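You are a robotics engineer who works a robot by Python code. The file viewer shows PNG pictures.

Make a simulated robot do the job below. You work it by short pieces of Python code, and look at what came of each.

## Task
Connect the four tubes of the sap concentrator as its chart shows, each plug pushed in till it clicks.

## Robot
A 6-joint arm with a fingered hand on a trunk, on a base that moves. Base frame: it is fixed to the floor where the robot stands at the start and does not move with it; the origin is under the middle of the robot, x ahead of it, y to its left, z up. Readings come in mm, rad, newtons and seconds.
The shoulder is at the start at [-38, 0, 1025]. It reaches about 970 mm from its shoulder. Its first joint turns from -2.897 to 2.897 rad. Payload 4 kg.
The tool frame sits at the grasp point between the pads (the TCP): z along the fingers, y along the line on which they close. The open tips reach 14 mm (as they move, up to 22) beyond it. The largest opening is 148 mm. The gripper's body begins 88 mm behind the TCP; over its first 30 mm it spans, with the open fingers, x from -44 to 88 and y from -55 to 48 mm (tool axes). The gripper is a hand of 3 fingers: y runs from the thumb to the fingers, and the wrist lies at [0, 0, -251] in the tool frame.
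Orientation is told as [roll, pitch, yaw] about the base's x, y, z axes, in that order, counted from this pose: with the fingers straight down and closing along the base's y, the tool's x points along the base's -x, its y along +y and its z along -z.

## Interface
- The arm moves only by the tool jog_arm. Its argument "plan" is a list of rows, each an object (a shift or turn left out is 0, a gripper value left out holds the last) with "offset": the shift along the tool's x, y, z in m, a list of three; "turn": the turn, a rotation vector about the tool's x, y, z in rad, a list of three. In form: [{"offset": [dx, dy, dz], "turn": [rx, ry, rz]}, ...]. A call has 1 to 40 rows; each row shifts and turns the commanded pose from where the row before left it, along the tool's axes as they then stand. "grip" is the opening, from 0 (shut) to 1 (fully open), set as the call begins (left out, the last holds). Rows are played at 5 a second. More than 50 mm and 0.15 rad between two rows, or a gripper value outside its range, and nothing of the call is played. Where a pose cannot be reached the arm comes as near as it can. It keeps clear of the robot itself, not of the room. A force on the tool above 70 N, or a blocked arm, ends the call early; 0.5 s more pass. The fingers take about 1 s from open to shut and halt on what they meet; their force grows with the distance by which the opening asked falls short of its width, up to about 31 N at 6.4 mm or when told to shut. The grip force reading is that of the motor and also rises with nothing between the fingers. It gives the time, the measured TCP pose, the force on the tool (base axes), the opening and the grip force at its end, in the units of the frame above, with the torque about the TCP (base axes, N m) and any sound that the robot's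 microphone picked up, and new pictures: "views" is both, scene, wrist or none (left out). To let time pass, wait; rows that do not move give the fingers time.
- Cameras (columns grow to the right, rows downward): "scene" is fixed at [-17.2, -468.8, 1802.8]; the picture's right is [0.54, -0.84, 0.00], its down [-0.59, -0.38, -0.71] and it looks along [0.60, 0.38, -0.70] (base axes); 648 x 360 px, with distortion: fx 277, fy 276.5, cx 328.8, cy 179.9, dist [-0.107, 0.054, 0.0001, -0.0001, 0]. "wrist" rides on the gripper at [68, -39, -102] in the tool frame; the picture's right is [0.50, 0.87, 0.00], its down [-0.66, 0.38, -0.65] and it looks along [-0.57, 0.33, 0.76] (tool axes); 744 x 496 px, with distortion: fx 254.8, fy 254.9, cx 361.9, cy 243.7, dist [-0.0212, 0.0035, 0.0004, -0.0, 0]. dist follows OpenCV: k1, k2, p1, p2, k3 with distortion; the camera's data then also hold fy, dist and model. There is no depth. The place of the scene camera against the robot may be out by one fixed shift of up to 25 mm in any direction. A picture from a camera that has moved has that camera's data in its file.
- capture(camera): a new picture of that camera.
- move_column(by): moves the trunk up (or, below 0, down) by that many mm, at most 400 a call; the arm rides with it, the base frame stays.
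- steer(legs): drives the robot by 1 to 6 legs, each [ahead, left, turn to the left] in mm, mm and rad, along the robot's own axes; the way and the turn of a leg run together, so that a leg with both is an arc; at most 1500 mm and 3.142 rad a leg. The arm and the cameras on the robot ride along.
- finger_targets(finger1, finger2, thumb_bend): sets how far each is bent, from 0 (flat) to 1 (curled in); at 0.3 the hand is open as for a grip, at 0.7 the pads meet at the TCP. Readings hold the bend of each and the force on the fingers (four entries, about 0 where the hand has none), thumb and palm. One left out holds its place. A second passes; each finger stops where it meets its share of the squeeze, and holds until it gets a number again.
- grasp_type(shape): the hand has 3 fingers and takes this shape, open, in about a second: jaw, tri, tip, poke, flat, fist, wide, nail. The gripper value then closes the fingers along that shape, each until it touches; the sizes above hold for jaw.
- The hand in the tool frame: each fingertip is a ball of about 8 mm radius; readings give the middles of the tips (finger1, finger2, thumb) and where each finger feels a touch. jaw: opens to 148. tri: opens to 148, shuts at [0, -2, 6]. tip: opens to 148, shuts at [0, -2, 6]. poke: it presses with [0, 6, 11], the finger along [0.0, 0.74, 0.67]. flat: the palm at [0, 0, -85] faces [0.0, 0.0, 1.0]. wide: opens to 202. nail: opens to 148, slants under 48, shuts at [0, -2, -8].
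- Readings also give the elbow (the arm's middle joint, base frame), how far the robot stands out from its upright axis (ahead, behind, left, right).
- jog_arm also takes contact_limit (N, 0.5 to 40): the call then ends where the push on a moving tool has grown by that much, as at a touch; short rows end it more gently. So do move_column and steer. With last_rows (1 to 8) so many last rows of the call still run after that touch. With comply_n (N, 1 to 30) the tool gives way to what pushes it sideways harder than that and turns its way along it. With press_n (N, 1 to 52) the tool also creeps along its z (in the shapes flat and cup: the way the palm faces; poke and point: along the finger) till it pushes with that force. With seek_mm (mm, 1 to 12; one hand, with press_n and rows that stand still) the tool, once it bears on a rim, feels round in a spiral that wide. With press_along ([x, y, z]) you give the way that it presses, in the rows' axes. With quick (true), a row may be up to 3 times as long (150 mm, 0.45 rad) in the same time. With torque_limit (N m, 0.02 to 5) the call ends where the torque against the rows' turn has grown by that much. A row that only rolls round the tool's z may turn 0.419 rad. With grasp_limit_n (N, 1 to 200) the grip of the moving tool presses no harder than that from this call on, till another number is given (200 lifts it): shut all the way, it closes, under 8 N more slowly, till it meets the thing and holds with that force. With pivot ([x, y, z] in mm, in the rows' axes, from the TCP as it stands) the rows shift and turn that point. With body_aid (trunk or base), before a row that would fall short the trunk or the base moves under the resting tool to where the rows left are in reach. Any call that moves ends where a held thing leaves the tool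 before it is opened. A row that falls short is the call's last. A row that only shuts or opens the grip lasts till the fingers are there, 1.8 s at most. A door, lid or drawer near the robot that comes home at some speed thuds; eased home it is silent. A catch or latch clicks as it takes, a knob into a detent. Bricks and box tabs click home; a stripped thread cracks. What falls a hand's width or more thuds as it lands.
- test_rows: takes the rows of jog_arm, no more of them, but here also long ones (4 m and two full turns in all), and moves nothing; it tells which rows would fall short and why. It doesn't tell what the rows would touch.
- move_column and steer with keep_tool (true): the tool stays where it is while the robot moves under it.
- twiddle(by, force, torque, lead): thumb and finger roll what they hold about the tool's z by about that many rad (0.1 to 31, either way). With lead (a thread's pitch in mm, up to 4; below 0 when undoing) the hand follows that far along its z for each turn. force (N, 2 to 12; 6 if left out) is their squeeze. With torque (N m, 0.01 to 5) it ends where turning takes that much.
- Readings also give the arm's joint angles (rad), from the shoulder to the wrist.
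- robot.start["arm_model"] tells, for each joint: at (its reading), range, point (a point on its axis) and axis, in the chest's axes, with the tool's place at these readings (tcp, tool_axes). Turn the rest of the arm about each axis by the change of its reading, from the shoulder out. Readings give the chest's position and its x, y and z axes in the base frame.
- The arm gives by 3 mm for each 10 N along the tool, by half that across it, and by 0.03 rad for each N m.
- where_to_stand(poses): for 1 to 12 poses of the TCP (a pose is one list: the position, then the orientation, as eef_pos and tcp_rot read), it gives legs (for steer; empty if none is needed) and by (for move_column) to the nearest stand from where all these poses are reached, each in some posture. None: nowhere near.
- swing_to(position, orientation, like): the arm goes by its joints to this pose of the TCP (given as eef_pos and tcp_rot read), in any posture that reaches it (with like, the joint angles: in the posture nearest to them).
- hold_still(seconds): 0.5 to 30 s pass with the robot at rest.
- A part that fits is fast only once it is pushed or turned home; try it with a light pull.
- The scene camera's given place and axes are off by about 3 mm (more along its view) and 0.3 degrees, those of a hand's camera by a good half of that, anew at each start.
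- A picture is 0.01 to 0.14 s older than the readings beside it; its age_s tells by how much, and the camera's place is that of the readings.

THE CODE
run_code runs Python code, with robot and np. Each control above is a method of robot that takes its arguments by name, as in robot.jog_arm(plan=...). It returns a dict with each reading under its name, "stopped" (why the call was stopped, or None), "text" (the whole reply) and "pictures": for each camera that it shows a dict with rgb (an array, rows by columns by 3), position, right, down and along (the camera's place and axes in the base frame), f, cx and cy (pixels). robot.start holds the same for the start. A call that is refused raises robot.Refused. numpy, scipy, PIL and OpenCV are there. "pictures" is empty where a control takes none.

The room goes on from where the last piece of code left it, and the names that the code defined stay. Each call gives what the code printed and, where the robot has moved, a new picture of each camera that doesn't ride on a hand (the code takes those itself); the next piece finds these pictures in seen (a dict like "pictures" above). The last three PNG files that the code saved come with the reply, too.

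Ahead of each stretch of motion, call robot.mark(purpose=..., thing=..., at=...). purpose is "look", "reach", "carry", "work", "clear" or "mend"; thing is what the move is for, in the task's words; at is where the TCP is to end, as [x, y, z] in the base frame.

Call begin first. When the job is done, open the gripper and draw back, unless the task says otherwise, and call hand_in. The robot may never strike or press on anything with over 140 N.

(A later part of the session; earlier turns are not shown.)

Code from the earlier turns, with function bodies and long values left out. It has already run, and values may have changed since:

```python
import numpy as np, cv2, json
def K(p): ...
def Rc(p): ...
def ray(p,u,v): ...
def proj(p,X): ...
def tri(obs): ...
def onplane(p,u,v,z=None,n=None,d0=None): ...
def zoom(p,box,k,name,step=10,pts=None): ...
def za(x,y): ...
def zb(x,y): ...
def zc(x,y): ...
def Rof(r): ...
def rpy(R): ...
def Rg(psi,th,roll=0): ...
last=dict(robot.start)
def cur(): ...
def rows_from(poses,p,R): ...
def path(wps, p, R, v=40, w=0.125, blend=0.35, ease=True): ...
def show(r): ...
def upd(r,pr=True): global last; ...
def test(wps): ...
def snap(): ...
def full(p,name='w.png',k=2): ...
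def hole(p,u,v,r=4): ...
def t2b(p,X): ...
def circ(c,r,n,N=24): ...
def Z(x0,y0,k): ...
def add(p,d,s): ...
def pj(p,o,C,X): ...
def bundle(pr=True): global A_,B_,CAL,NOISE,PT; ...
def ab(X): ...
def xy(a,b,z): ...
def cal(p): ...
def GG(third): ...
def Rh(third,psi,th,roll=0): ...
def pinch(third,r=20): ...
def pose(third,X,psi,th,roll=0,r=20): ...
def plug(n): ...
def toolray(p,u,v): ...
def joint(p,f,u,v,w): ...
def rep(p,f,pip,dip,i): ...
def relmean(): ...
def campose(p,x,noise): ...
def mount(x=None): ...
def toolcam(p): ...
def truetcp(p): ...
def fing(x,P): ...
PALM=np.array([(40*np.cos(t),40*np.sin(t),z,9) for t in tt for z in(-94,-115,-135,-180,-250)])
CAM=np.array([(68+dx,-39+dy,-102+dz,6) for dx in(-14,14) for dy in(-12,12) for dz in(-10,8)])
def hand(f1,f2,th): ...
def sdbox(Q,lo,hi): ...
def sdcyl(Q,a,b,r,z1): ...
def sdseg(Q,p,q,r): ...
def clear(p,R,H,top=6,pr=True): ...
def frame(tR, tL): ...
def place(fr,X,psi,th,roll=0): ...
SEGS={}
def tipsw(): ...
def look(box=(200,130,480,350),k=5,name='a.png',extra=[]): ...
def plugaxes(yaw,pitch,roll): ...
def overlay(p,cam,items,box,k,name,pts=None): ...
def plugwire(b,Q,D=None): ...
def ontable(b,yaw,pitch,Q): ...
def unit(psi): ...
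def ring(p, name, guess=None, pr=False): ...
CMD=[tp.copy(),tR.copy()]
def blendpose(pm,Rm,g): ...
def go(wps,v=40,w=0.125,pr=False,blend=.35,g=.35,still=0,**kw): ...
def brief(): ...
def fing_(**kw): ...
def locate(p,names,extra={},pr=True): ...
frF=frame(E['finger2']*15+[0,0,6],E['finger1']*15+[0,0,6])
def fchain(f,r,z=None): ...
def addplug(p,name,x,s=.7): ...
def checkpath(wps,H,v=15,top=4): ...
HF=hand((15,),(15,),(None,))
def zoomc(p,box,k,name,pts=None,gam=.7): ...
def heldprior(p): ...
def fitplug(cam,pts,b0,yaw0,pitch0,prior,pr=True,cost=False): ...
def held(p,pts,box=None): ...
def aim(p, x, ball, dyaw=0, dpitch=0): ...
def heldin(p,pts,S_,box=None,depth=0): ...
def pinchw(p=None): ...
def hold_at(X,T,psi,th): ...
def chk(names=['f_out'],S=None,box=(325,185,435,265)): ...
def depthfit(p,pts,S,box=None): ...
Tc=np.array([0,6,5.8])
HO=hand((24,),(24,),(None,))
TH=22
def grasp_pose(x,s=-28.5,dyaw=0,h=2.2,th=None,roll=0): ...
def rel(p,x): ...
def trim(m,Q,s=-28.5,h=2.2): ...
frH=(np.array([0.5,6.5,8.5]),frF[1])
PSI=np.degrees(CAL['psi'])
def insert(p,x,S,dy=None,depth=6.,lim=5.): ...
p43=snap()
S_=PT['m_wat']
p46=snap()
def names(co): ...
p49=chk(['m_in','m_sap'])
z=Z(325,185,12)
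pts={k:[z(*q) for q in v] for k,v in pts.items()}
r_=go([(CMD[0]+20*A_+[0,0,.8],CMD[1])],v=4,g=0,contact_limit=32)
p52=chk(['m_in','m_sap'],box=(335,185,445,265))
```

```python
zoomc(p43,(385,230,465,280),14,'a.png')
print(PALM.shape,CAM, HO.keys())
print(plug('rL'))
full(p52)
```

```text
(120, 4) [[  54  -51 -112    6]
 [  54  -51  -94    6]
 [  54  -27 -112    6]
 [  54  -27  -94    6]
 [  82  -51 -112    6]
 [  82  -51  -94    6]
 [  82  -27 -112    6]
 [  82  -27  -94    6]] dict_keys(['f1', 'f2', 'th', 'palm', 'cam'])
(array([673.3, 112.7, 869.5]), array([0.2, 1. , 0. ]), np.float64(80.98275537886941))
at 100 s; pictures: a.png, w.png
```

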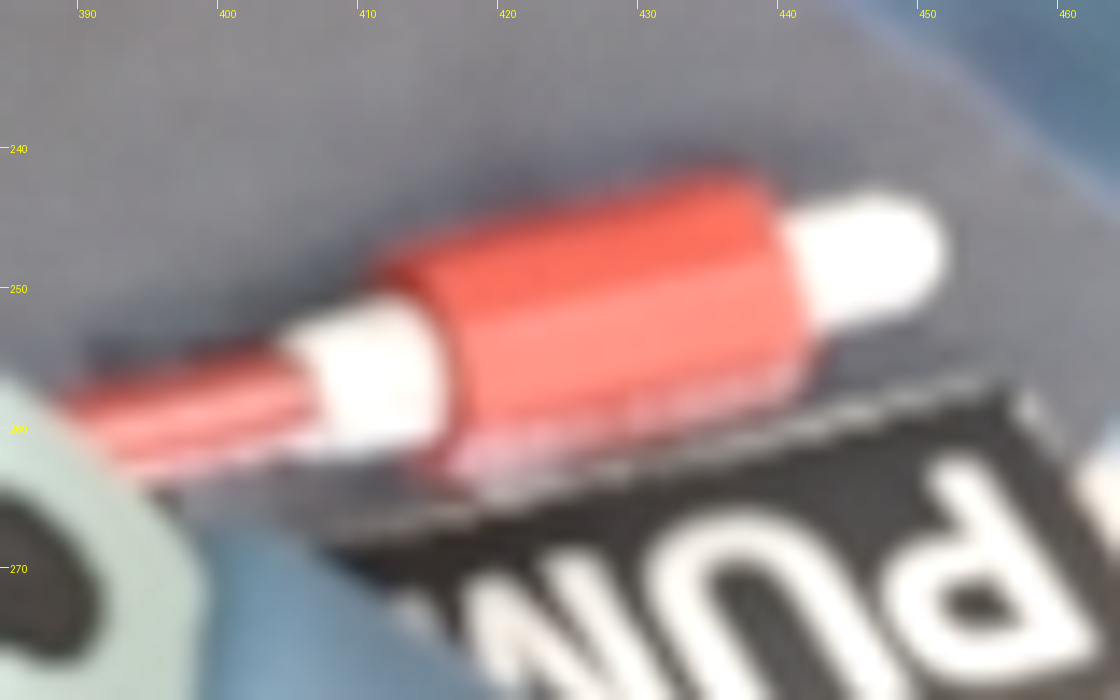

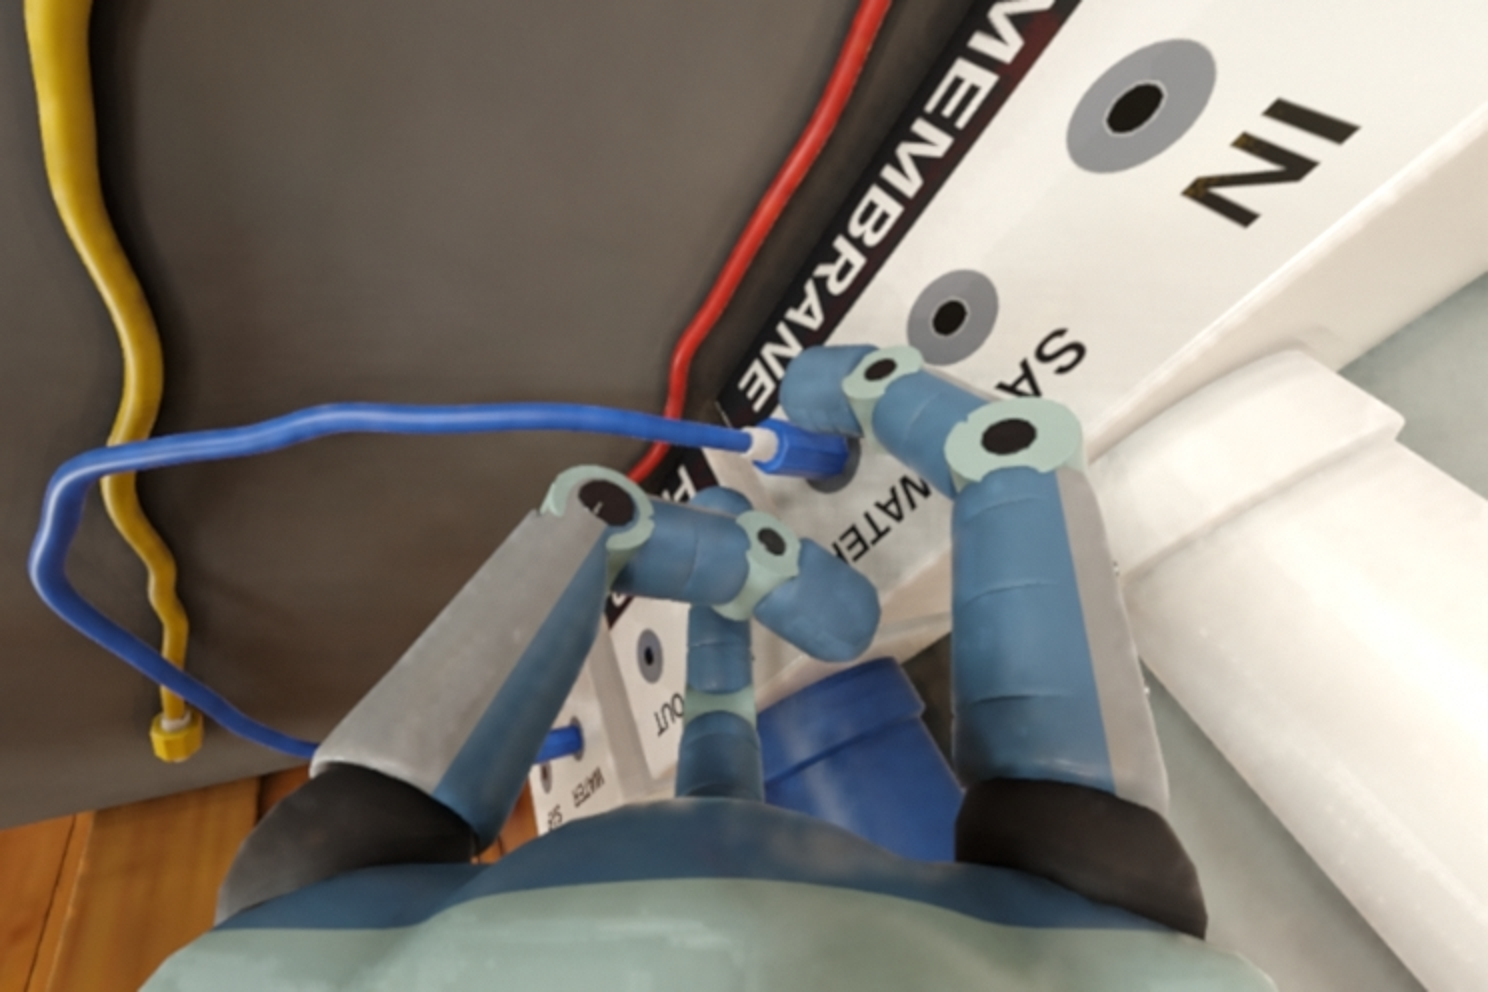

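```python
z=Z(385,230,14)
pts=dict(ball=[(870,192),(945,255),(905,310)],body=[(420,237),(730,168),(490,470),(780,402)], col=[(340,310),(360,452)], colfront=[(446,385)], colrear=[(318,400)], bodyfront=[(785,235),(812,320)], stem=[(800,208),(830,330)])
pts={k:[z(*q) for q in v] for k,v in pts.items()}
b_,d_,h_=plug('rL')
xrl=fitplug(cal(p43),pts,b_,h_,0,ontable); print(ab(xrl[:3]),xrl[3]-PSI)
SEGS.update(bl1=(np.array([676,19.5,921.]),np.array([632,19.5,921.]),8),bl2=(np.array([632,19.5,921.]),np.array([550,20,908.]),5),bl3=(np.array([550,20,908.]),np.array([480,-5,875.]),6),
  br1=(np.array([676,-215.6,921.]),np.array([632,-215.6,921.]),8),br2=(np.array([632,-215.6,921.]),np.array([560,-205,900.]),6),br3=(np.array([560,-205,900.]),np.array([490,-150,870.]),6))
T2=np.array([-22.7,13.0,6.4]);T1=np.array([22,13.7,6.1])
HO2=hand((26,),(26,),(None,))
for psi in (0,15,30,45,60):
  for th in (25,32,40,48):
    for roll in (0,):
        P_,R_=place((T2,frF[1]),xy(662,196,CAL['zt']+10),PSI+psi,th,roll)
        o=[c for c in clear(P_,R_,HO2,pr=False) if c[2]!='table']; tb=[c for c in clear(P_,R_,HO2,pr=False) if c[2]=='table']
        print(psi,th,roll,'f1',ab(P_+R_@T1),o[:3],tb[:3])
```

```text
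fit [669.4 110.9 869.6  82.7   0.1] res [-0.   0.3 -0.1  0.4  0.3  0.1  0.4 -0.  -0.   0.6 -0.4 -0.4 -0.  -0.1 -0.1] prior [0.4 0.2] sd [0.5 0.4 0.3 0.6 0.4]
[642.2 219.1 869.6] 92.12874227998394
0 25 0 f1 [662.5 240.7 872.7] [(2.3, 'f2', 'pump'), (2.8, 'f1', 'pump'), (9.2, 'th', 'pump')] [(0.9, 'f1', 'table'), (0.9, 'f2', 'table'), (24.5, 'th', 'table')]
0 32 0 f1 [662.4 240.7 872.8] [(4.1, 'f2', 'pump'), (4.4, 'f1', 'pump'), (14.9, 'th', 'pump')] [(0.8, 'f1', 'table'), (0.8, 'f2', 'table'), (17.7, 'th', 'table')]
0 40 0 f1 [662.3 240.7 872.8] [(5.4, 'f1', 'pump'), (5.4, 'f2', 'pump'), (17.8, 'f2', 'pcyl')] [(0.8, 'f1', 'table'), (0.8, 'f2', 'table'), (9.6, 'th', 'table')]
0 48 0 f1 [662.2 240.7 872.9] [(5.4, 'f1', 'pump'), (5.4, 'f2', 'pump'), (17.8, 'f2', 'pcyl')] [(0.8, 'f1', 'table'), (0.8, 'f2', 'table'), (1.3, 'th', 'table')]
15 25 0 f1 [650.9 239.3 872.7] [(-1.4, 'f2', 'pump'), (14.9, 'th', 'pump'), (15.1, 'f2', 'pcyl')] [(0.9, 'f1', 'table'), (0.9, 'f2', 'table'), (24.5, 'th', 'table')]
15 32 0 f1 [650.9 239.3 872.8] [(0.4, 'f2', 'pump'), (16.8, 'f2', 'pcyl'), (17.0, 'f1', 'pump')] [(0.8, 'f1', 'table'), (0.8, 'f2', 'table'), (17.7, 'th', 'table')]
15 40 0 f1 [650.8 239.3 872.8] [(2.4, 'f2', 'pump'), (17.1, 'f1', 'pump'), (17.8, 'f2', 'pcyl')] [(0.8, 'f1', 'table'), (0.8, 'f2', 'table'), (9.6, 'th', 'table')]
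15 48 0 f1 [650.7 239.2 872.9] [(4.4, 'f2', 'pump'), (17.1, 'f1', 'pump'), (17.9, 'f2', 'pcyl')] [(0.8, 'f1', 'table'), (0.8, 'f2', 'table'), (1.3, 'th', 'table')]
30 25 0 f1 [640.1 235.  872.7] [(-4.6, 'f2', 'pump'), (11.4, 'f2', 'pcyl'), (13.2, 'f2', 'memb')] [(0.9, 'f1', 'table'), (0.9, 'f2', 'table'), (24.5, 'th', 'table')]
30 32 0 f1 [640.  234.9 872.8] [(-3.0, 'f2', 'pump'), (13.2, 'f2', 'memb'), (13.2, 'f2', 'pcyl')] [(0.8, 'f1', 'table'), (0.8, 'f2', 'table'), (17.7, 'th', 'table')]
30 40 0 f1 [639.9 234.9 872.8] [(-1.2, 'f2', 'pump'), (14.7, 'f2', 'memb'), (15.2, 'f2', 'pcyl')] [(0.8, 'f1', 'table'), (0.8, 'f2', 'table'), (9.6, 'th', 'table')]
30 48 0 f1 [639.9 234.8 872.9] [(0.6, 'f2', 'pump'), (17.1, 'f2', 'memb'), (17.1, 'f2', 'pcyl')] [(0.8, 'f1', 'table'), (0.8, 'f2', 'table'), (1.3, 'th', 'table')]
45 25 0 f1 [630.8 228.  872.7] [(-7.6, 'f2', 'pump'), (7.9, 'f2', 'pcyl'), (12.2, 'f2', 'memb')] [(0.9, 'f1', 'table'), (0.9, 'f2', 'table'), (24.5, 'th', 'table')]
45 32 0 f1 [630.7 227.9 872.8] [(-5.9, 'f2', 'pump'), (9.6, 'f2', 'pcyl'), (10.5, 'f2', 'memb')] [(0.8, 'f1', 'table'), (0.8, 'f2', 'table'), (17.7, 'th', 'table')]
45 40 0 f1 [630.6 227.9 872.8] [(-4.4, 'f2', 'pump'), (8.9, 'f2', 'memb'), (11.5, 'f2', 'pcyl')] [(0.8, 'f1', 'table'), (0.8, 'f2', 'table'), (9.6, 'th', 'table')]
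45 48 0 f1 [630.6 227.8 872.9] [(-3.0, 'f2', 'pump'), (9.0, 'f2', 'memb'), (13.4, 'f2', 'pcyl')] [(0.8, 'f1', 'table'), (0.8, 'f2', 'table'), (1.3, 'th', 'table')]
60 25 0 f1 [623.5 218.8 872.7] [(-12.7, 'f2', 'pump'), (5.1, 'f2', 'pcyl'), (8.2, 'f2', 'memb')] [(0.9, 'f1', 'table'), (0.9, 'f2', 'table'), (24.5, 'th', 'table')]
60 32 0 f1 [623.5 218.7 872.8] [(-9.9, 'f2', 'pump'), (5.9, 'f2', 'memb'), (6.5, 'f2', 'pcyl')] [(0.8, 'f1', 'table'), (0.8, 'f2', 'table'), (17.7, 'th', 'table')]
60 40 0 f1 [623.5 218.6 872.8] [(-7.0, 'f2', 'pump'), (4.1, 'f2', 'memb'), (8.1, 'f2', 'pcyl')] [(0.8, 'f1', 'table'), (0.8, 'f2', 'table'), (9.6, 'th', 'table')]
60 48 0 f1 [623.4 218.6 872.9] [(-6.0, 'f2', 'pump'), (3.3, 'f2', 'memb'), (9.7, 'f2', 'pcyl')] [(0.8, 'f1', 'table'), (0.8, 'f2', 'table'), (1.3, 'th', 'table')]
at 100 s; pictures: none, as the robot has not moved
```

```python
def tubepts(p,col,z=866.,step=12):
    im=p['rgb'].astype(int); r,g,b=im[...,0],im[...,1],im[...,2]
    mk=dict(red=(r>g+45)&(r>b+45)&(g<b+35),yellow=(r>b+70)&(g>b+55)&(g>.72*r),green=(g>r+35)&(g>b+15),blue=(b>r+70)&(b>g+45))[col]
    v,u=np.nonzero(mk); c=cal(p); out=[]
    for uu,vv in zip(u[::3],v[::3]):
        try: out.append(ab(onplane(c,uu,vv,z=z)))
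        except Exception: pass
    out=np.array(out); return out[(out[:,0]>300)&(out[:,0]<690)&(np.abs(out[:,1])<345)]
for p_ in (p43,p46,p52):
    o=tubepts(p_,'red')
    print([(int(b0),round(float(np.median(o[np.abs(o[:,1]-b0)<4,0])),1)) for b0 in range(-150,200,15) if (np.abs(o[:,1]-b0)<4).sum()>3])
```

```text
[(-120, 665.3), (-105, 659.2), (-90, 655.6), (-75, 654.5), (-60, 657.1), (-45, 660.7), (-30, 661.4), (-15, 656.8), (0, 651.9), (15, 649.0), (165, 648.1), (180, 648.2), (195, 646.9)]
[(-60, 659.9), (-45, 658.9), (0, 652.8), (15, 650.4), (30, 651.5), (45, 651.7), (60, 651.5), (75, 652.4), (90, 652.1), (105, 649.5), (120, 648.6)]
[(-45, 662.4), (-15, 658.7), (0, 652.5), (15, 650.3), (30, 651.6), (45, 651.3), (60, 651.4), (75, 652.4), (90, 652.3), (105, 649.6)]
at 100 s; pictures: none, as the robot has not moved
```

```python
TM=np.array([-.35,13.35,6.25]); frT=(TM,frF[1])
pa,Ra=CMD[0].copy(),CMD[1].copy()
w1=(pa-8*A_+[0,0,14],Ra)
w2=place(frT,xy(632,40,962),PSI,27)
w3=place(frT,xy(645,140,935),PSI,32)
w4=place(frT,xy(662,156,893),PSI,34)
w5=place(frT,xy(663,156,871.8),PSI,34)
checkpath([w1,w2,w3,w4],HO2,top=6); clear(*w5,HO2)
print(robot.test_rows(plan=rows_from([w1,w2,w3,w4,w5],*CMD))['text'][:400])
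```

```text
[(4.8, 'f1', 'pump'), (4.8, 'f2', 'memb'), (10.0, 'f2', 'bl1'), (10.7, 'f1', 'bl1'), (13.8, 'f2', 'bl2'), (14.5, 'f1', 'bl2')]
[(0.2, 'f1', 'table'), (0.2, 'f2', 'table'), (3.8, 'f1', 'pump'), (3.8, 'f2', 'memb'), (15.0, 'th', 'table'), (16.5, 'th', 'memb')]
every row is in reach
fingertips at the last pose, as now bent (base frame): [[683.0, 68.0, 872.0], [676.0, 23.0, 872.0], [667.0, 48.0, 918.0]]
at 100 s; pictures: scene
```

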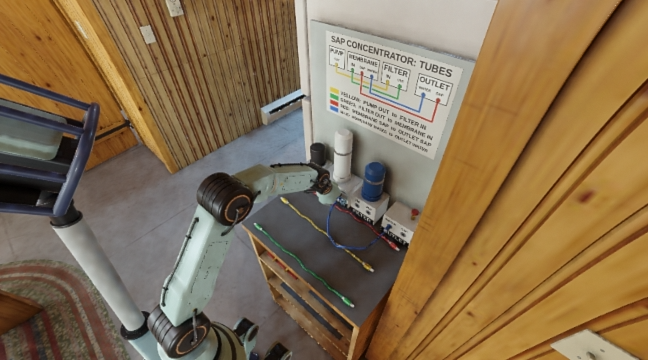

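```python
w4=place(frT,xy(659,156,892),PSI,34)
robot.mark(purpose='reach',thing='red plug (left end)',at=list(w5[0]))
go([w1,w2,w3,w4],v=24,w=.11)
p53=snap(); full(p53)
try: locate(p53,['pump'])
except Exception as e: print(e)
tp,tR=truetcp(p53); print(ab(tp+np.array(last['fingertips'])@tR.T))
```

```text
err [-0.3  1.2  1.6] [-0.1  5.5  3.4] t 102.4 F(ab) [-0.2 -0.1 -0.1] ff [0.1, 0.1, 0.0, 0.1, 0.0, 0.1] tips [[22.0, 13.7, 6.1], [-22.7, 13.0, 6.4], [-0.3, 27.8, -37.8]]
loc [-0.1  0.2 -0.4] [0.1 0.2 0.1] res [-0.  -0.1]
[[659.  179.4 893.3]
 [658.7 134.7 892.7]
 [646.4 157.1 937.7]]
at 102 s; pictures: scene, w.png
```

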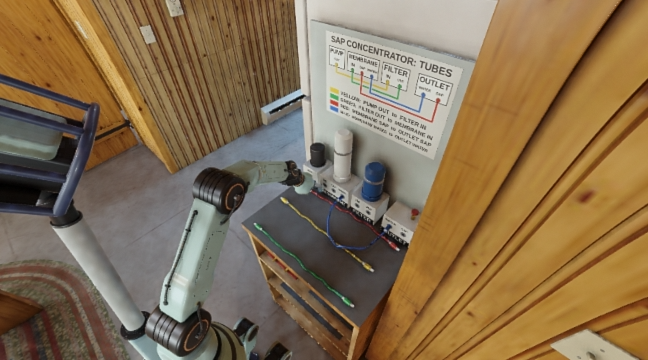

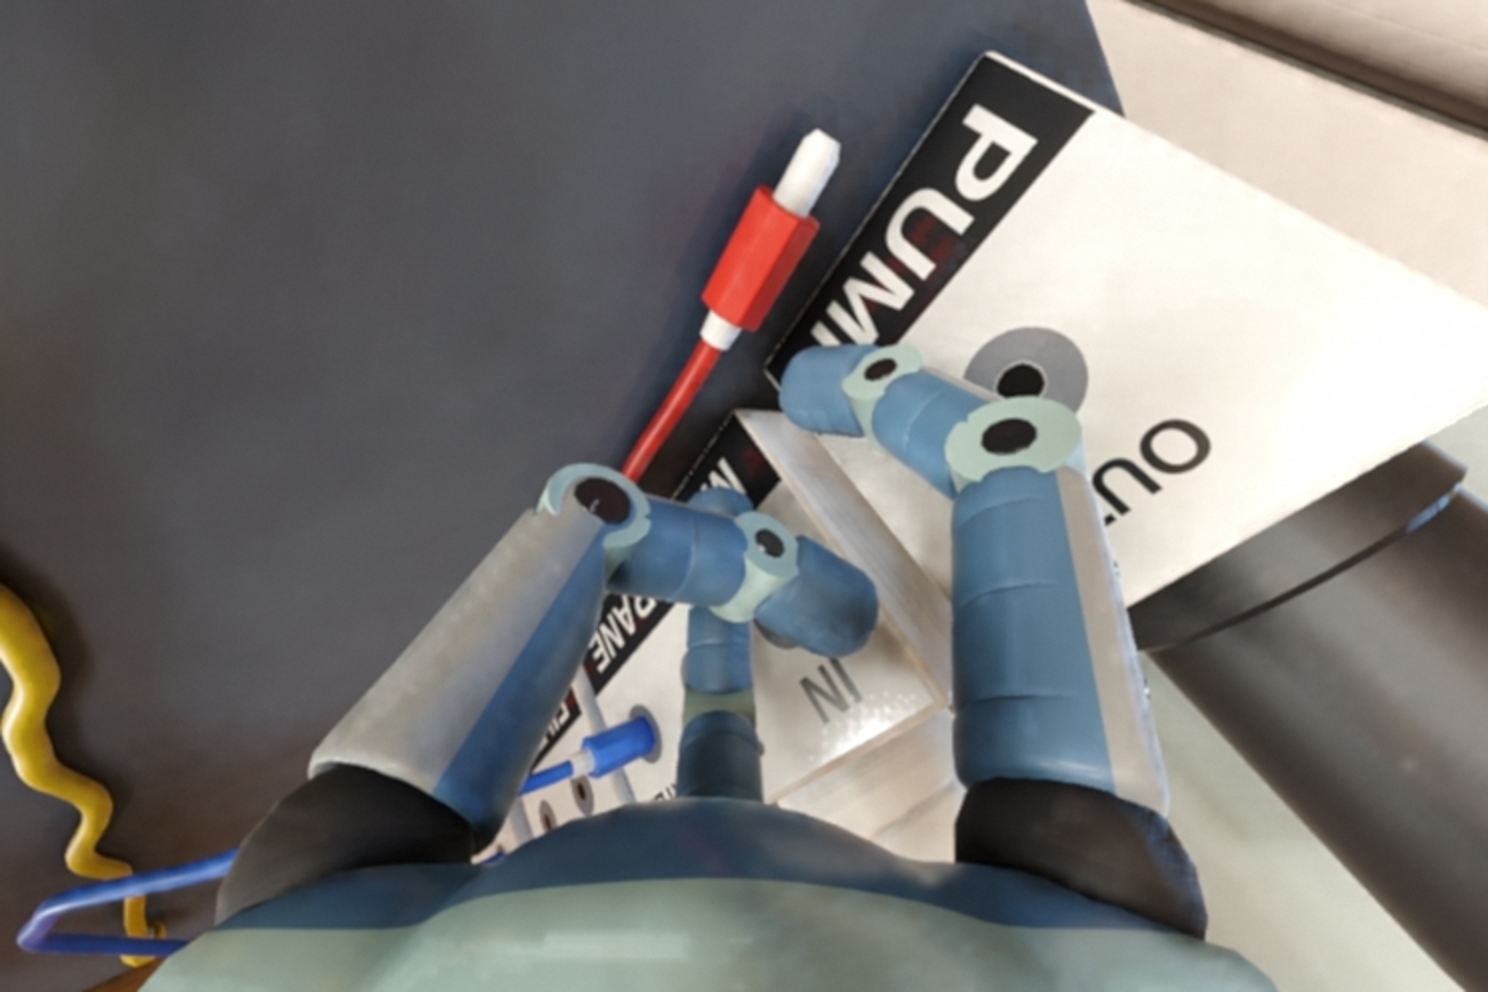

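```python
pa,Ra=CMD[0].copy(),CMD[1].copy()
w5=(pa+3.6*A_+[0,0,-21],Ra); w6=(w5[0]-53*A_,Ra)
robot.mark(purpose='work',thing='red plug (left end): draw it clear of the panel',at=list(w6[0]))
go([w5,w6],v=5,blend=.12,g=0,contact_limit=5)
p54=snap(); full(p54); zoomc(p53,(330,50,440,190),7,'a.png')
tp,tR=truetcp(p54); print(ab(tp+np.array(last['fingertips'])@tR.T))
```

```text
err [ 0.1 -1.4 -1.4] [0.4 0.5 3.2] t 106.3 F(ab) [ 0.3 -0.1  0.4] ff [0.0, 0.0, 0.0, 0.0, 0.0, 0.0] tips [[22.0, 13.7, 6.1], [-22.7, 13.0, 6.4], [-0.3, 27.8, -37.8]]
[[610.2 177.4 871.2]
 [609.9 132.7 870.5]
 [597.5 155.1 915.5]]
at 106 s; pictures: scene, w.png, a.png
```

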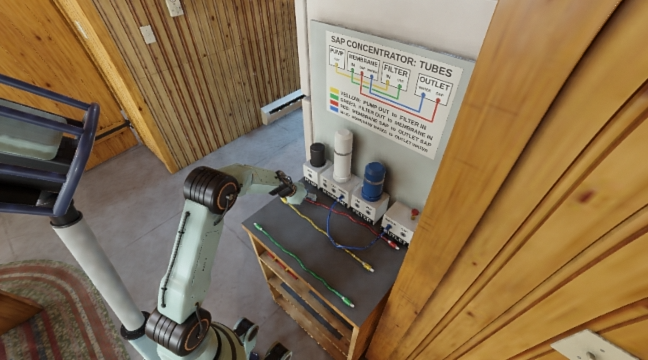

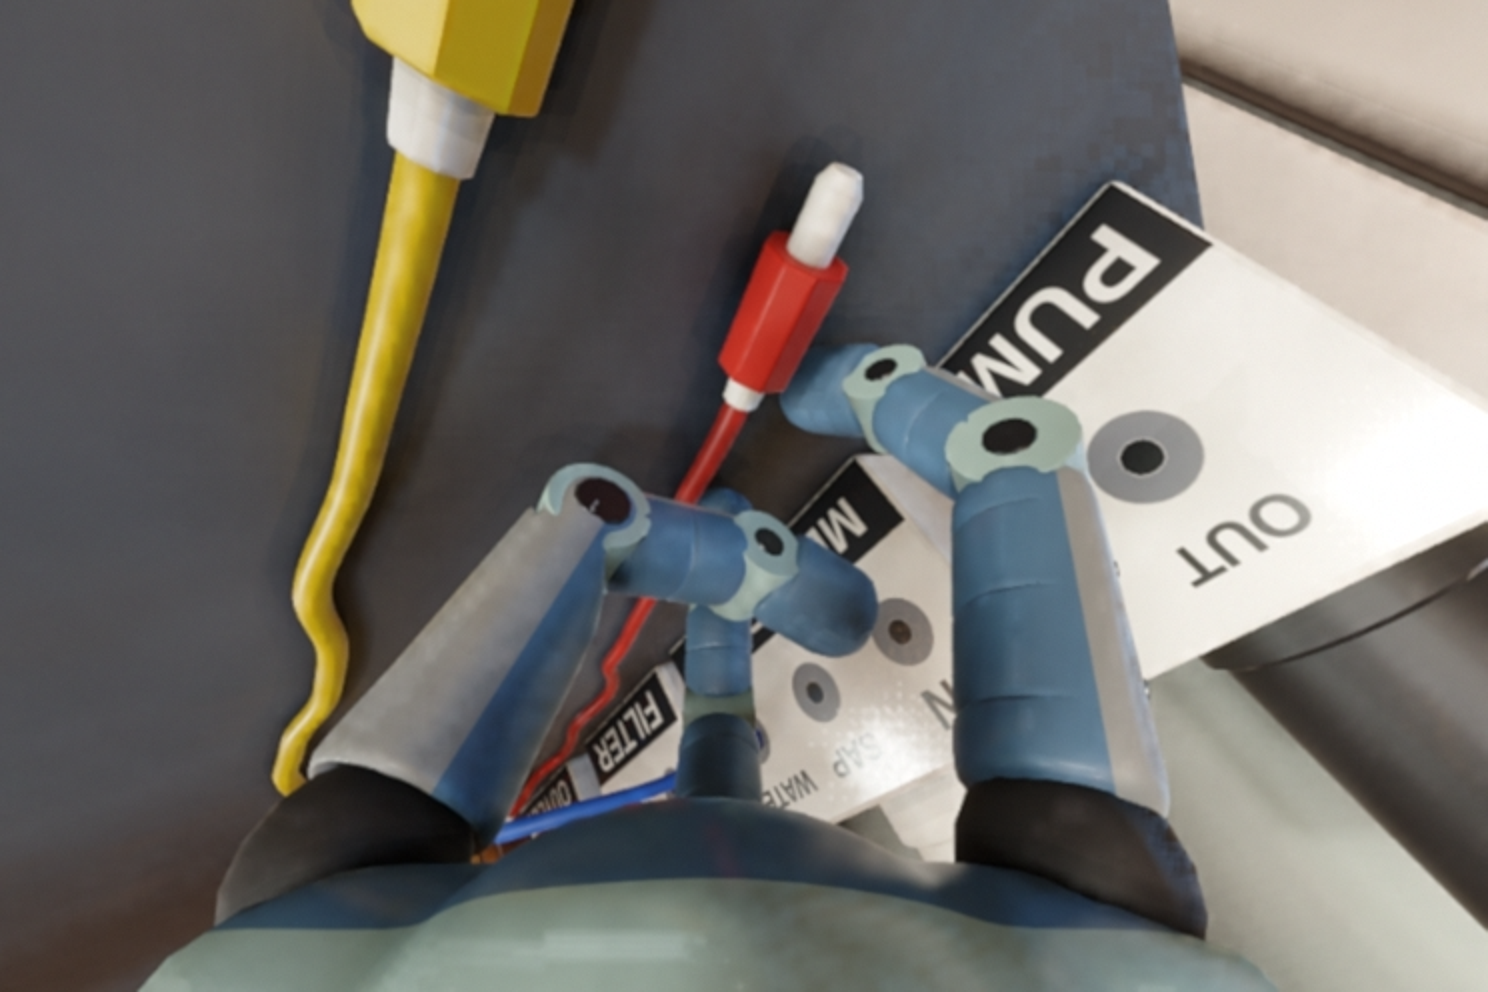

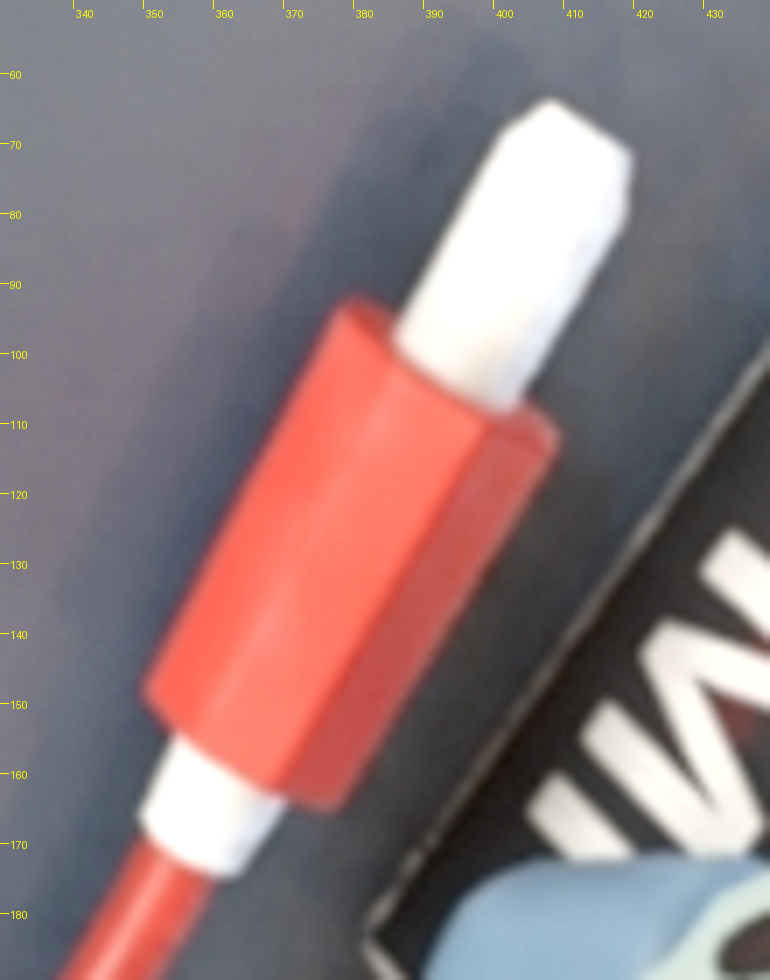

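```python
locate(p54,['pump','m_in','m_sap'])
zoomc(p54,(340,70,450,220),7,'a.png')
```

```text
loc [1.1 1.  0.1] [ 0.7 -0.2  1.4] res [ 0.2  0.4  0.1 -0.5  0.3 -0.5]
at 106 s; pictures: a.png
```

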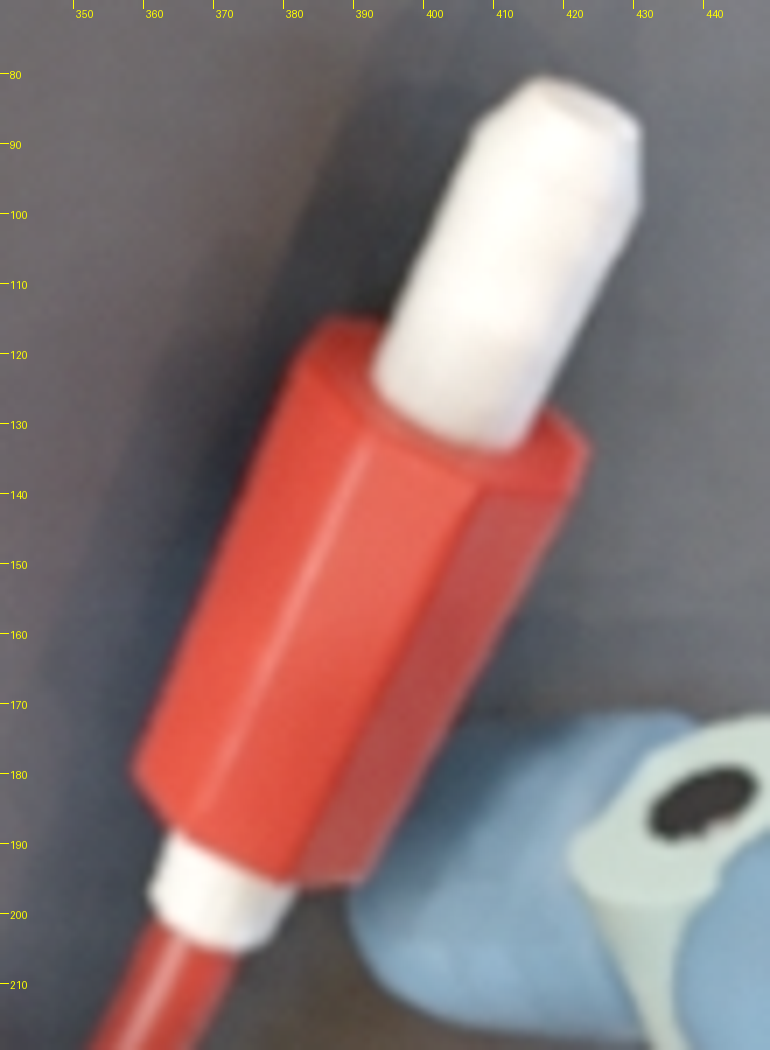

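```python
z=Z(340,70,7)
pts=dict(body=[(285,385),(140,750),(570,500),(375,860)], col=[(158,860),(288,905)], stem=[(460,165),(392,320),(620,250),(545,400)], ball=[(590,90)])
pts={k:[z(*q) for q in v] for k,v in pts.items()}
xrl=fitplug(cal(p54),pts,xy(590,215,869.5),PSI+98,0,ontable); print(ab(xrl[:3]),xrl[3]-PSI)
overlay(p54,cal(p54),[(xrl[:3],plugaxes(xrl[3],xrl[4],0))],(340,70,450,220),7,'b.png')
g_=grasp_pose(xrl,h=1.0); clear(*g_,HO2,top=8)
print('wrist',ab(g_[0]+g_[1]@[0,0,-251]))
print(robot.test_rows(plan=rows_from([(g_[0]+[0,0,25],g_[1]),g_],*CMD))['text'][:300])
```

```text
fit [608.3 119.  869.3  93.7   0.2] res [ 0.   0.  -0.1 -0.1 -0.5 -0.4 -0.2 -0.2 -0.2 -0.1 -0. ] prior [-0.6  0.4] sd [0.4 0.3 0.3 0.7 0.5]
[580.6 217.1 869.3] 103.11413389588401
[(0.8, 'f1', 'table'), (0.8, 'f2', 'table'), (27.3, 'th', 'table'), (29.4, 'palm', 'mcyl'), (30.5, 'palm', 'memb'), (32.7, 'palm', 'pump'), (34.0, 'f2', 'pump'), (41.0, 'f2', 'memb')]
wrist [ 610.5   88.8 1105.9]
every row is in reach
fingertips at the last pose, as now bent (base frame): [[588.0, 94.0, 872.0], [633.0, 97.0, 872.0], [611.0, 93.0, 918.0]]
at 106 s; pictures: scene, b.png
```

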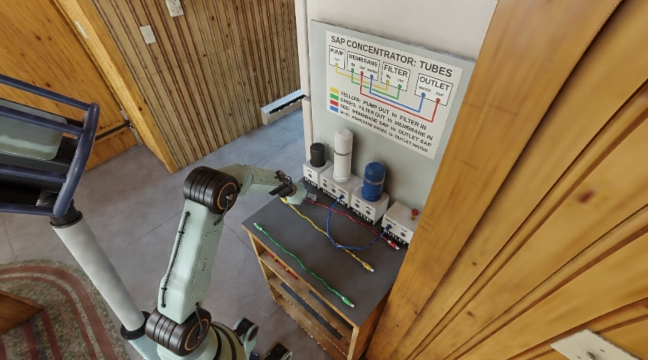

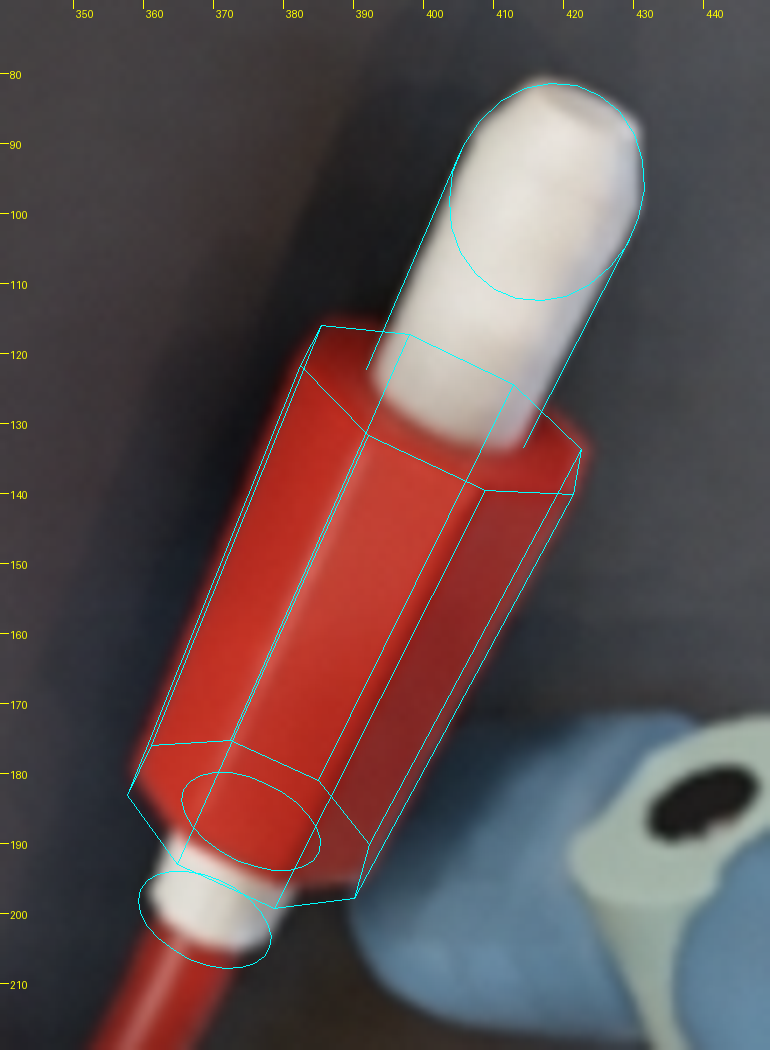

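```python
pa,Ra=CMD[0].copy(),CMD[1].copy()
g_=grasp_pose(xrl,h=1.0,dyaw=-4)
w1=(pa+2*A_+[0,0,22],Ra); w2=(g_[0]+[0,0,24],g_[1])
checkpath([w1,w2],HO2,top=6)
robot.mark(purpose='reach',thing='red plug (left end)',at=list(g_[0]))
go([w1,w2],v=16,w=.135)
p55=snap(); full(p55); zoomc(p55,(310,140,420,230),11,'a.png',pts=proj(cal(p55),[xrl[:3]]))
```

```text
[(14.5, 'f1', 'table'), (14.6, 'f2', 'table'), (29.5, 'th', 'table'), (30.4, 'f2', 'pump'), (32.9, 'f2', 'memb'), (35.6, 'palm', 'mcyl')]
err [ 0.3 -0.2  1.2] [-1.  -2.  -4.5] t 110.0 F(ab) [-0.4  0.3  0.1] ff [0.0, 0.1, 0.0, 0.0, 0.1, 0.0] tips [[22.0, 13.7, 6.1], [-23.3, 12.9, 5.0], [-0.3, 27.8, -37.8]]
at 110 s; pictures: scene, w.png, a.png
```

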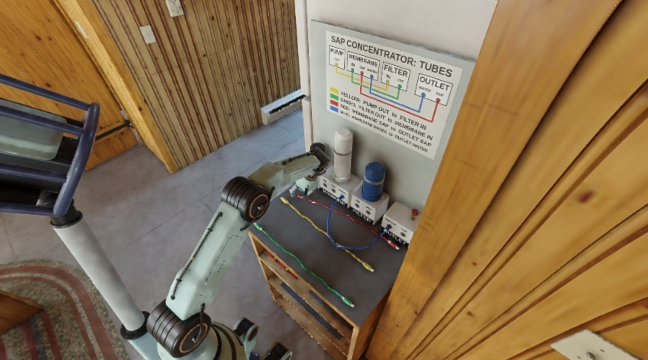

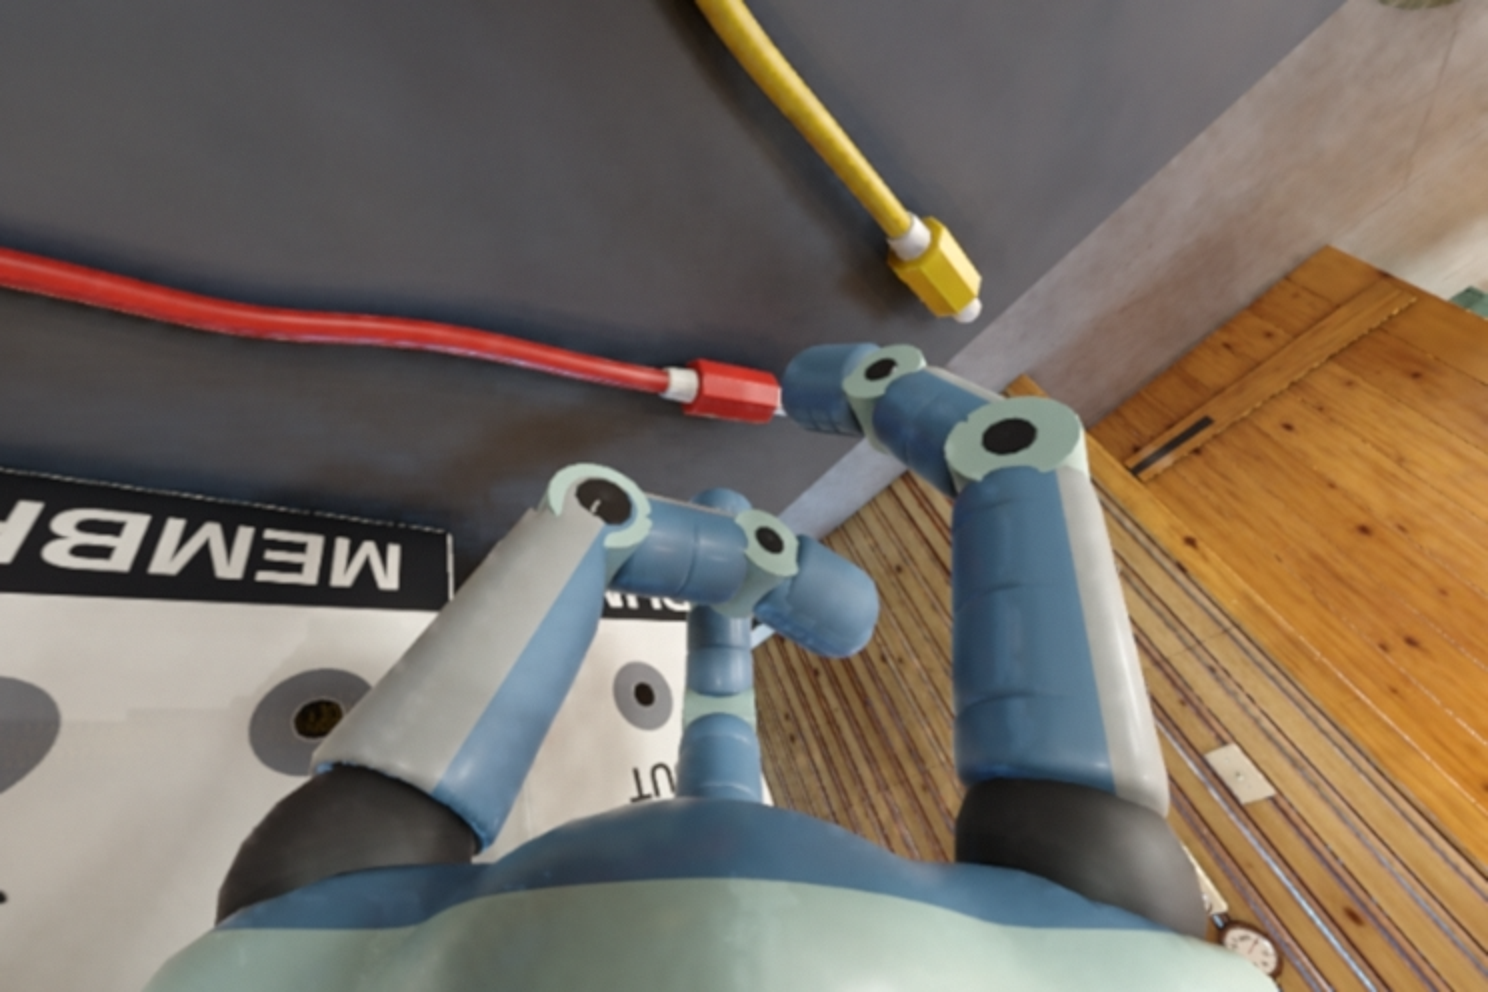

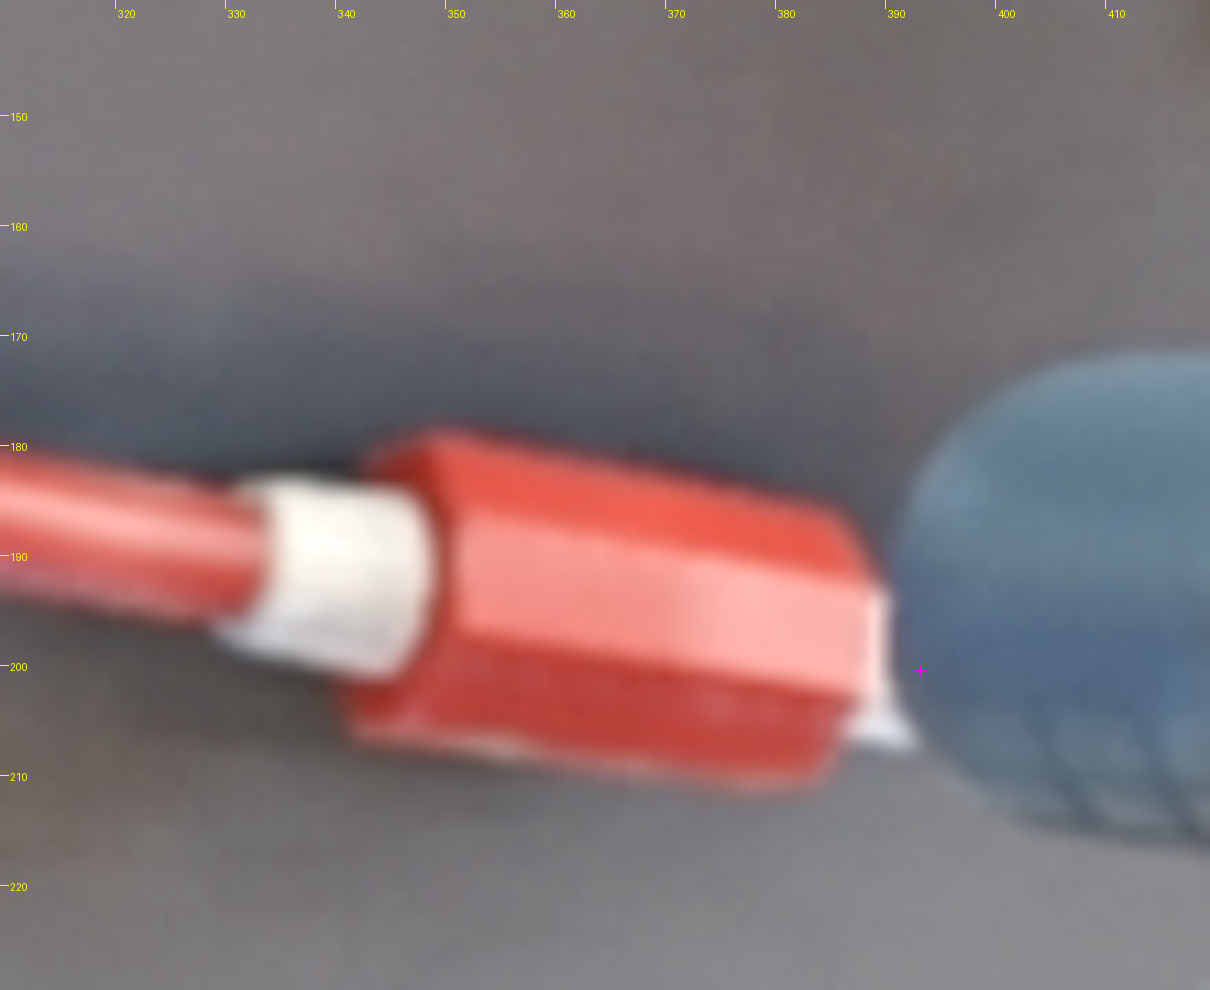

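```python
locate(p55,['pump','m_in'])
z=Z(310,140,11)
pts=dict(body=[(470,430),(810,507),(400,747),(760,792)], col=[(320,477),(300,660)], colfront=[(435,560),(410,650)], colrear=[(270,550)], bodyfront=[(872,590),(845,725)], stem=[(890,748)])
pts={k:[z(*q) for q in v] for k,v in pts.items()}
xrl=fitplug(cal(p55),pts,xrl[:3],xrl[3],0,ontable); print(ab(xrl[:3]),xrl[3]-PSI)
m,Q=rel(p55,xrl)
d=np.array([-28.,0,.8])-m
go([(CMD[0]+Q@d,CMD[1])],v=10,g=0,contact_limit=6)
p56=snap(); locate(p56,['pump','m_in']); m,Q=rel(p56,xrl)
if abs(m[2]-1.1)<.9 and abs(m[1])<2:
    fing_(finger1=.68,finger2=.68)
    p57=snap(); locate(p57,['pump','m_in']); rel(p57,xrl)
    overlay(p57,cal(p57),[(xrl[:3],plugaxes(xrl[3],xrl[4],0))],(310,170,440,280),9,'b.png')
```

```text
loc [ 0.1  0.1 -1.2] [-0.2  0.8 -0.1] res [-0.4 -0.1  0.2 -0.1]
fit [607.6 119.  869.4  94.1  -0.5] res [ 0.5  0.2  0.4  0.1 -0.2 -0.1  0.6  0.5 -0.4 -0.2 -0.5 -0. ] prior [-0.2 -1.1] sd [0.3 0.3 0.3 0.5 0.5]
[579.9 217.  869.4] 103.55835561654631
open [[-20.4, 21.0, 26.7], [-25.2, -24.1, 27.6]]
pinch in plug frame [-28.   -0.5  24.6] hand-cmd [-0.2  0.7 -0.9]
err [-0.1 -0.8 -0.3] [-0.6 -1.3 -2.9] t 111.5 F(ab) [ 0.7 -0.1  1.5] ff [0.1, 0.0, 0.1, 0.0, 0.0, 0.0] tips [[22.0, 13.7, 6.1], [-23.3, 12.9, 5.0], [-0.3, 27.8, -37.8]]
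loc [-0.2 -0.  -0.4] [ 1.   0.1 -0.2] res [ 0.3  0.9 -0.2 -0.7]
open [[-21.3, 22.5, 3.5], [-26.1, -22.6, 4.4]]
pinch in plug frame [-28.8   1.    1.4] hand-cmd [-1.  -0.4 -0.3]
t 112.8 F(ab) [0.1 0.8 1.9] ff [13.4, 12.7, 0.0, 0.0, 0.0, 0.0] tips [[12.2, 5.2, 7.2], [-12.1, 2.6, 6.3], [-0.3, 27.8, -37.8]]
   >> touch: [[8.7, 4.5, 7.4], [-8.1, 2.6, 6.9], -]
   bend [0.66, 0.68, 1.0]
loc [-1.6 -0.9 -0.7] [ 4.2  0.  -0.6] res [ 2.   3.5 -1.2 -2.6]
open [[-29.7, 14.9, 0.7], [-34.4, -9.1, 0.7]]
pinch in plug frame [-29.    2.6   2.8] hand-cmd [-2.5 -0.9  1. ]
at 113 s; pictures: scene, b.png
```

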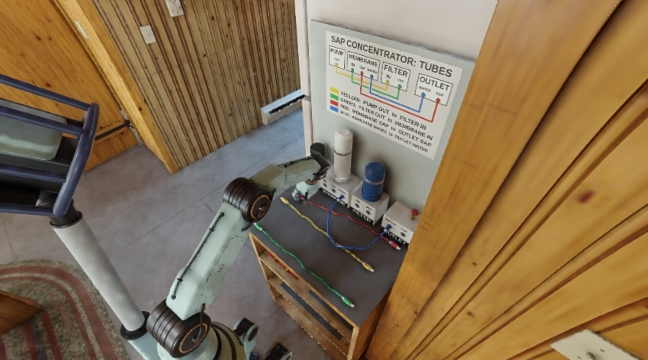

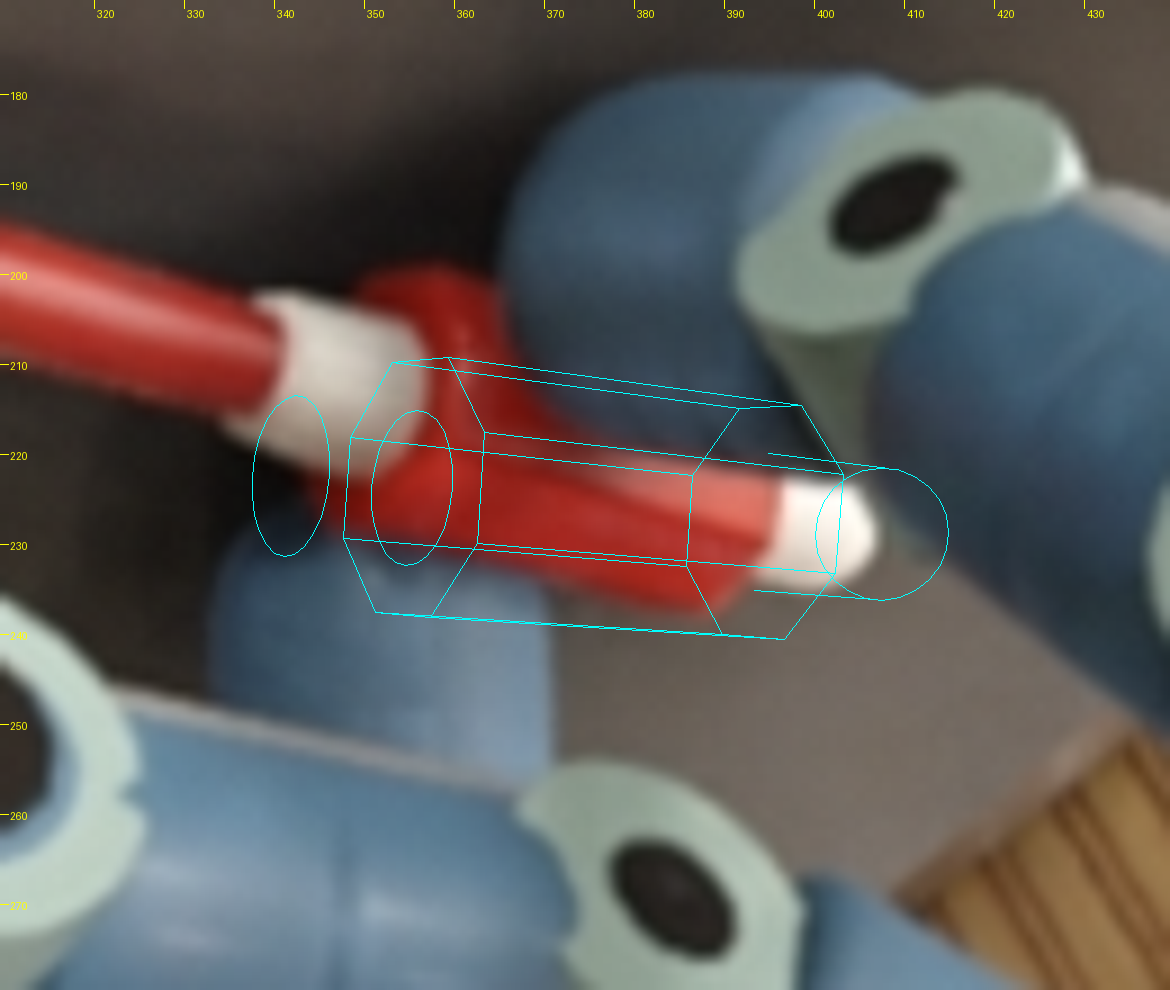

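```python
S_=PT['m_sap']
pa,Ra=CMD[0].copy(),CMD[1].copy()
wps=[(pa+[0,0,32],Ra),place(frH,S_-118*A_+75*B_+[0,0,2],PSI+52,TH-1),place(frH,S_-105*A_+22*B_+[0,0,4],PSI+14,TH-1),place(frH,S_-80*A_+2*B_+[0,0,2],PSI+2,TH-1),place(frH,S_-45*A_+[0,0,2],PSI,TH-1)]
checkpath(wps,HF,top=6)
for r_,s_ in ((15,23),(21,23),(21,40),(11,30),(26,34)):
    print(r_,s_); clear(*hold_at(S_-s_*A_+[0,0,1],Tc,PSI,24),hand((r_,),(r_,),(None,)),top=4)
print(robot.test_rows(plan=rows_from(wps,*CMD))['text'][:100])
```

```text
[(9.3, 'f2', 'bl1'), (12.6, 'f2', 'bl2'), (14.3, 'f1', 'table'), (14.3, 'f2', 'table'), (30.1, 'f1', 'memb'), (30.1, 'f2', 'memb')]
15 23
[(7.5, 'f1', 'memb'), (7.5, 'f2', 'memb'), (7.6, 'f2', 'bl1'), (11.0, 'th', 'memb')]
21 23
[(5.3, 'f2', 'bl1'), (5.4, 'f1', 'memb'), (5.4, 'f2', 'memb'), (11.0, 'th', 'memb')]
21 40
[(5.3, 'f2', 'bl1'), (11.3, 'f2', 'bl2'), (22.4, 'f1', 'memb'), (22.4, 'f2', 'memb')]
11 30
[(9.6, 'f2', 'bl1'), (16.1, 'f1', 'memb'), (16.1, 'f2', 'memb'), (17.8, 'th', 'memb')]
26 34
[(3.8, 'f2', 'bl1'), (14.1, 'f2', 'bl2'), (14.8, 'f1', 'memb'), (14.8, 'f2', 'memb')]
every row is in reach
fingertips at the last pose, as now bent (base frame): [[635.0, -23.0, 923.0],
at 113 s; pictures: scene
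```

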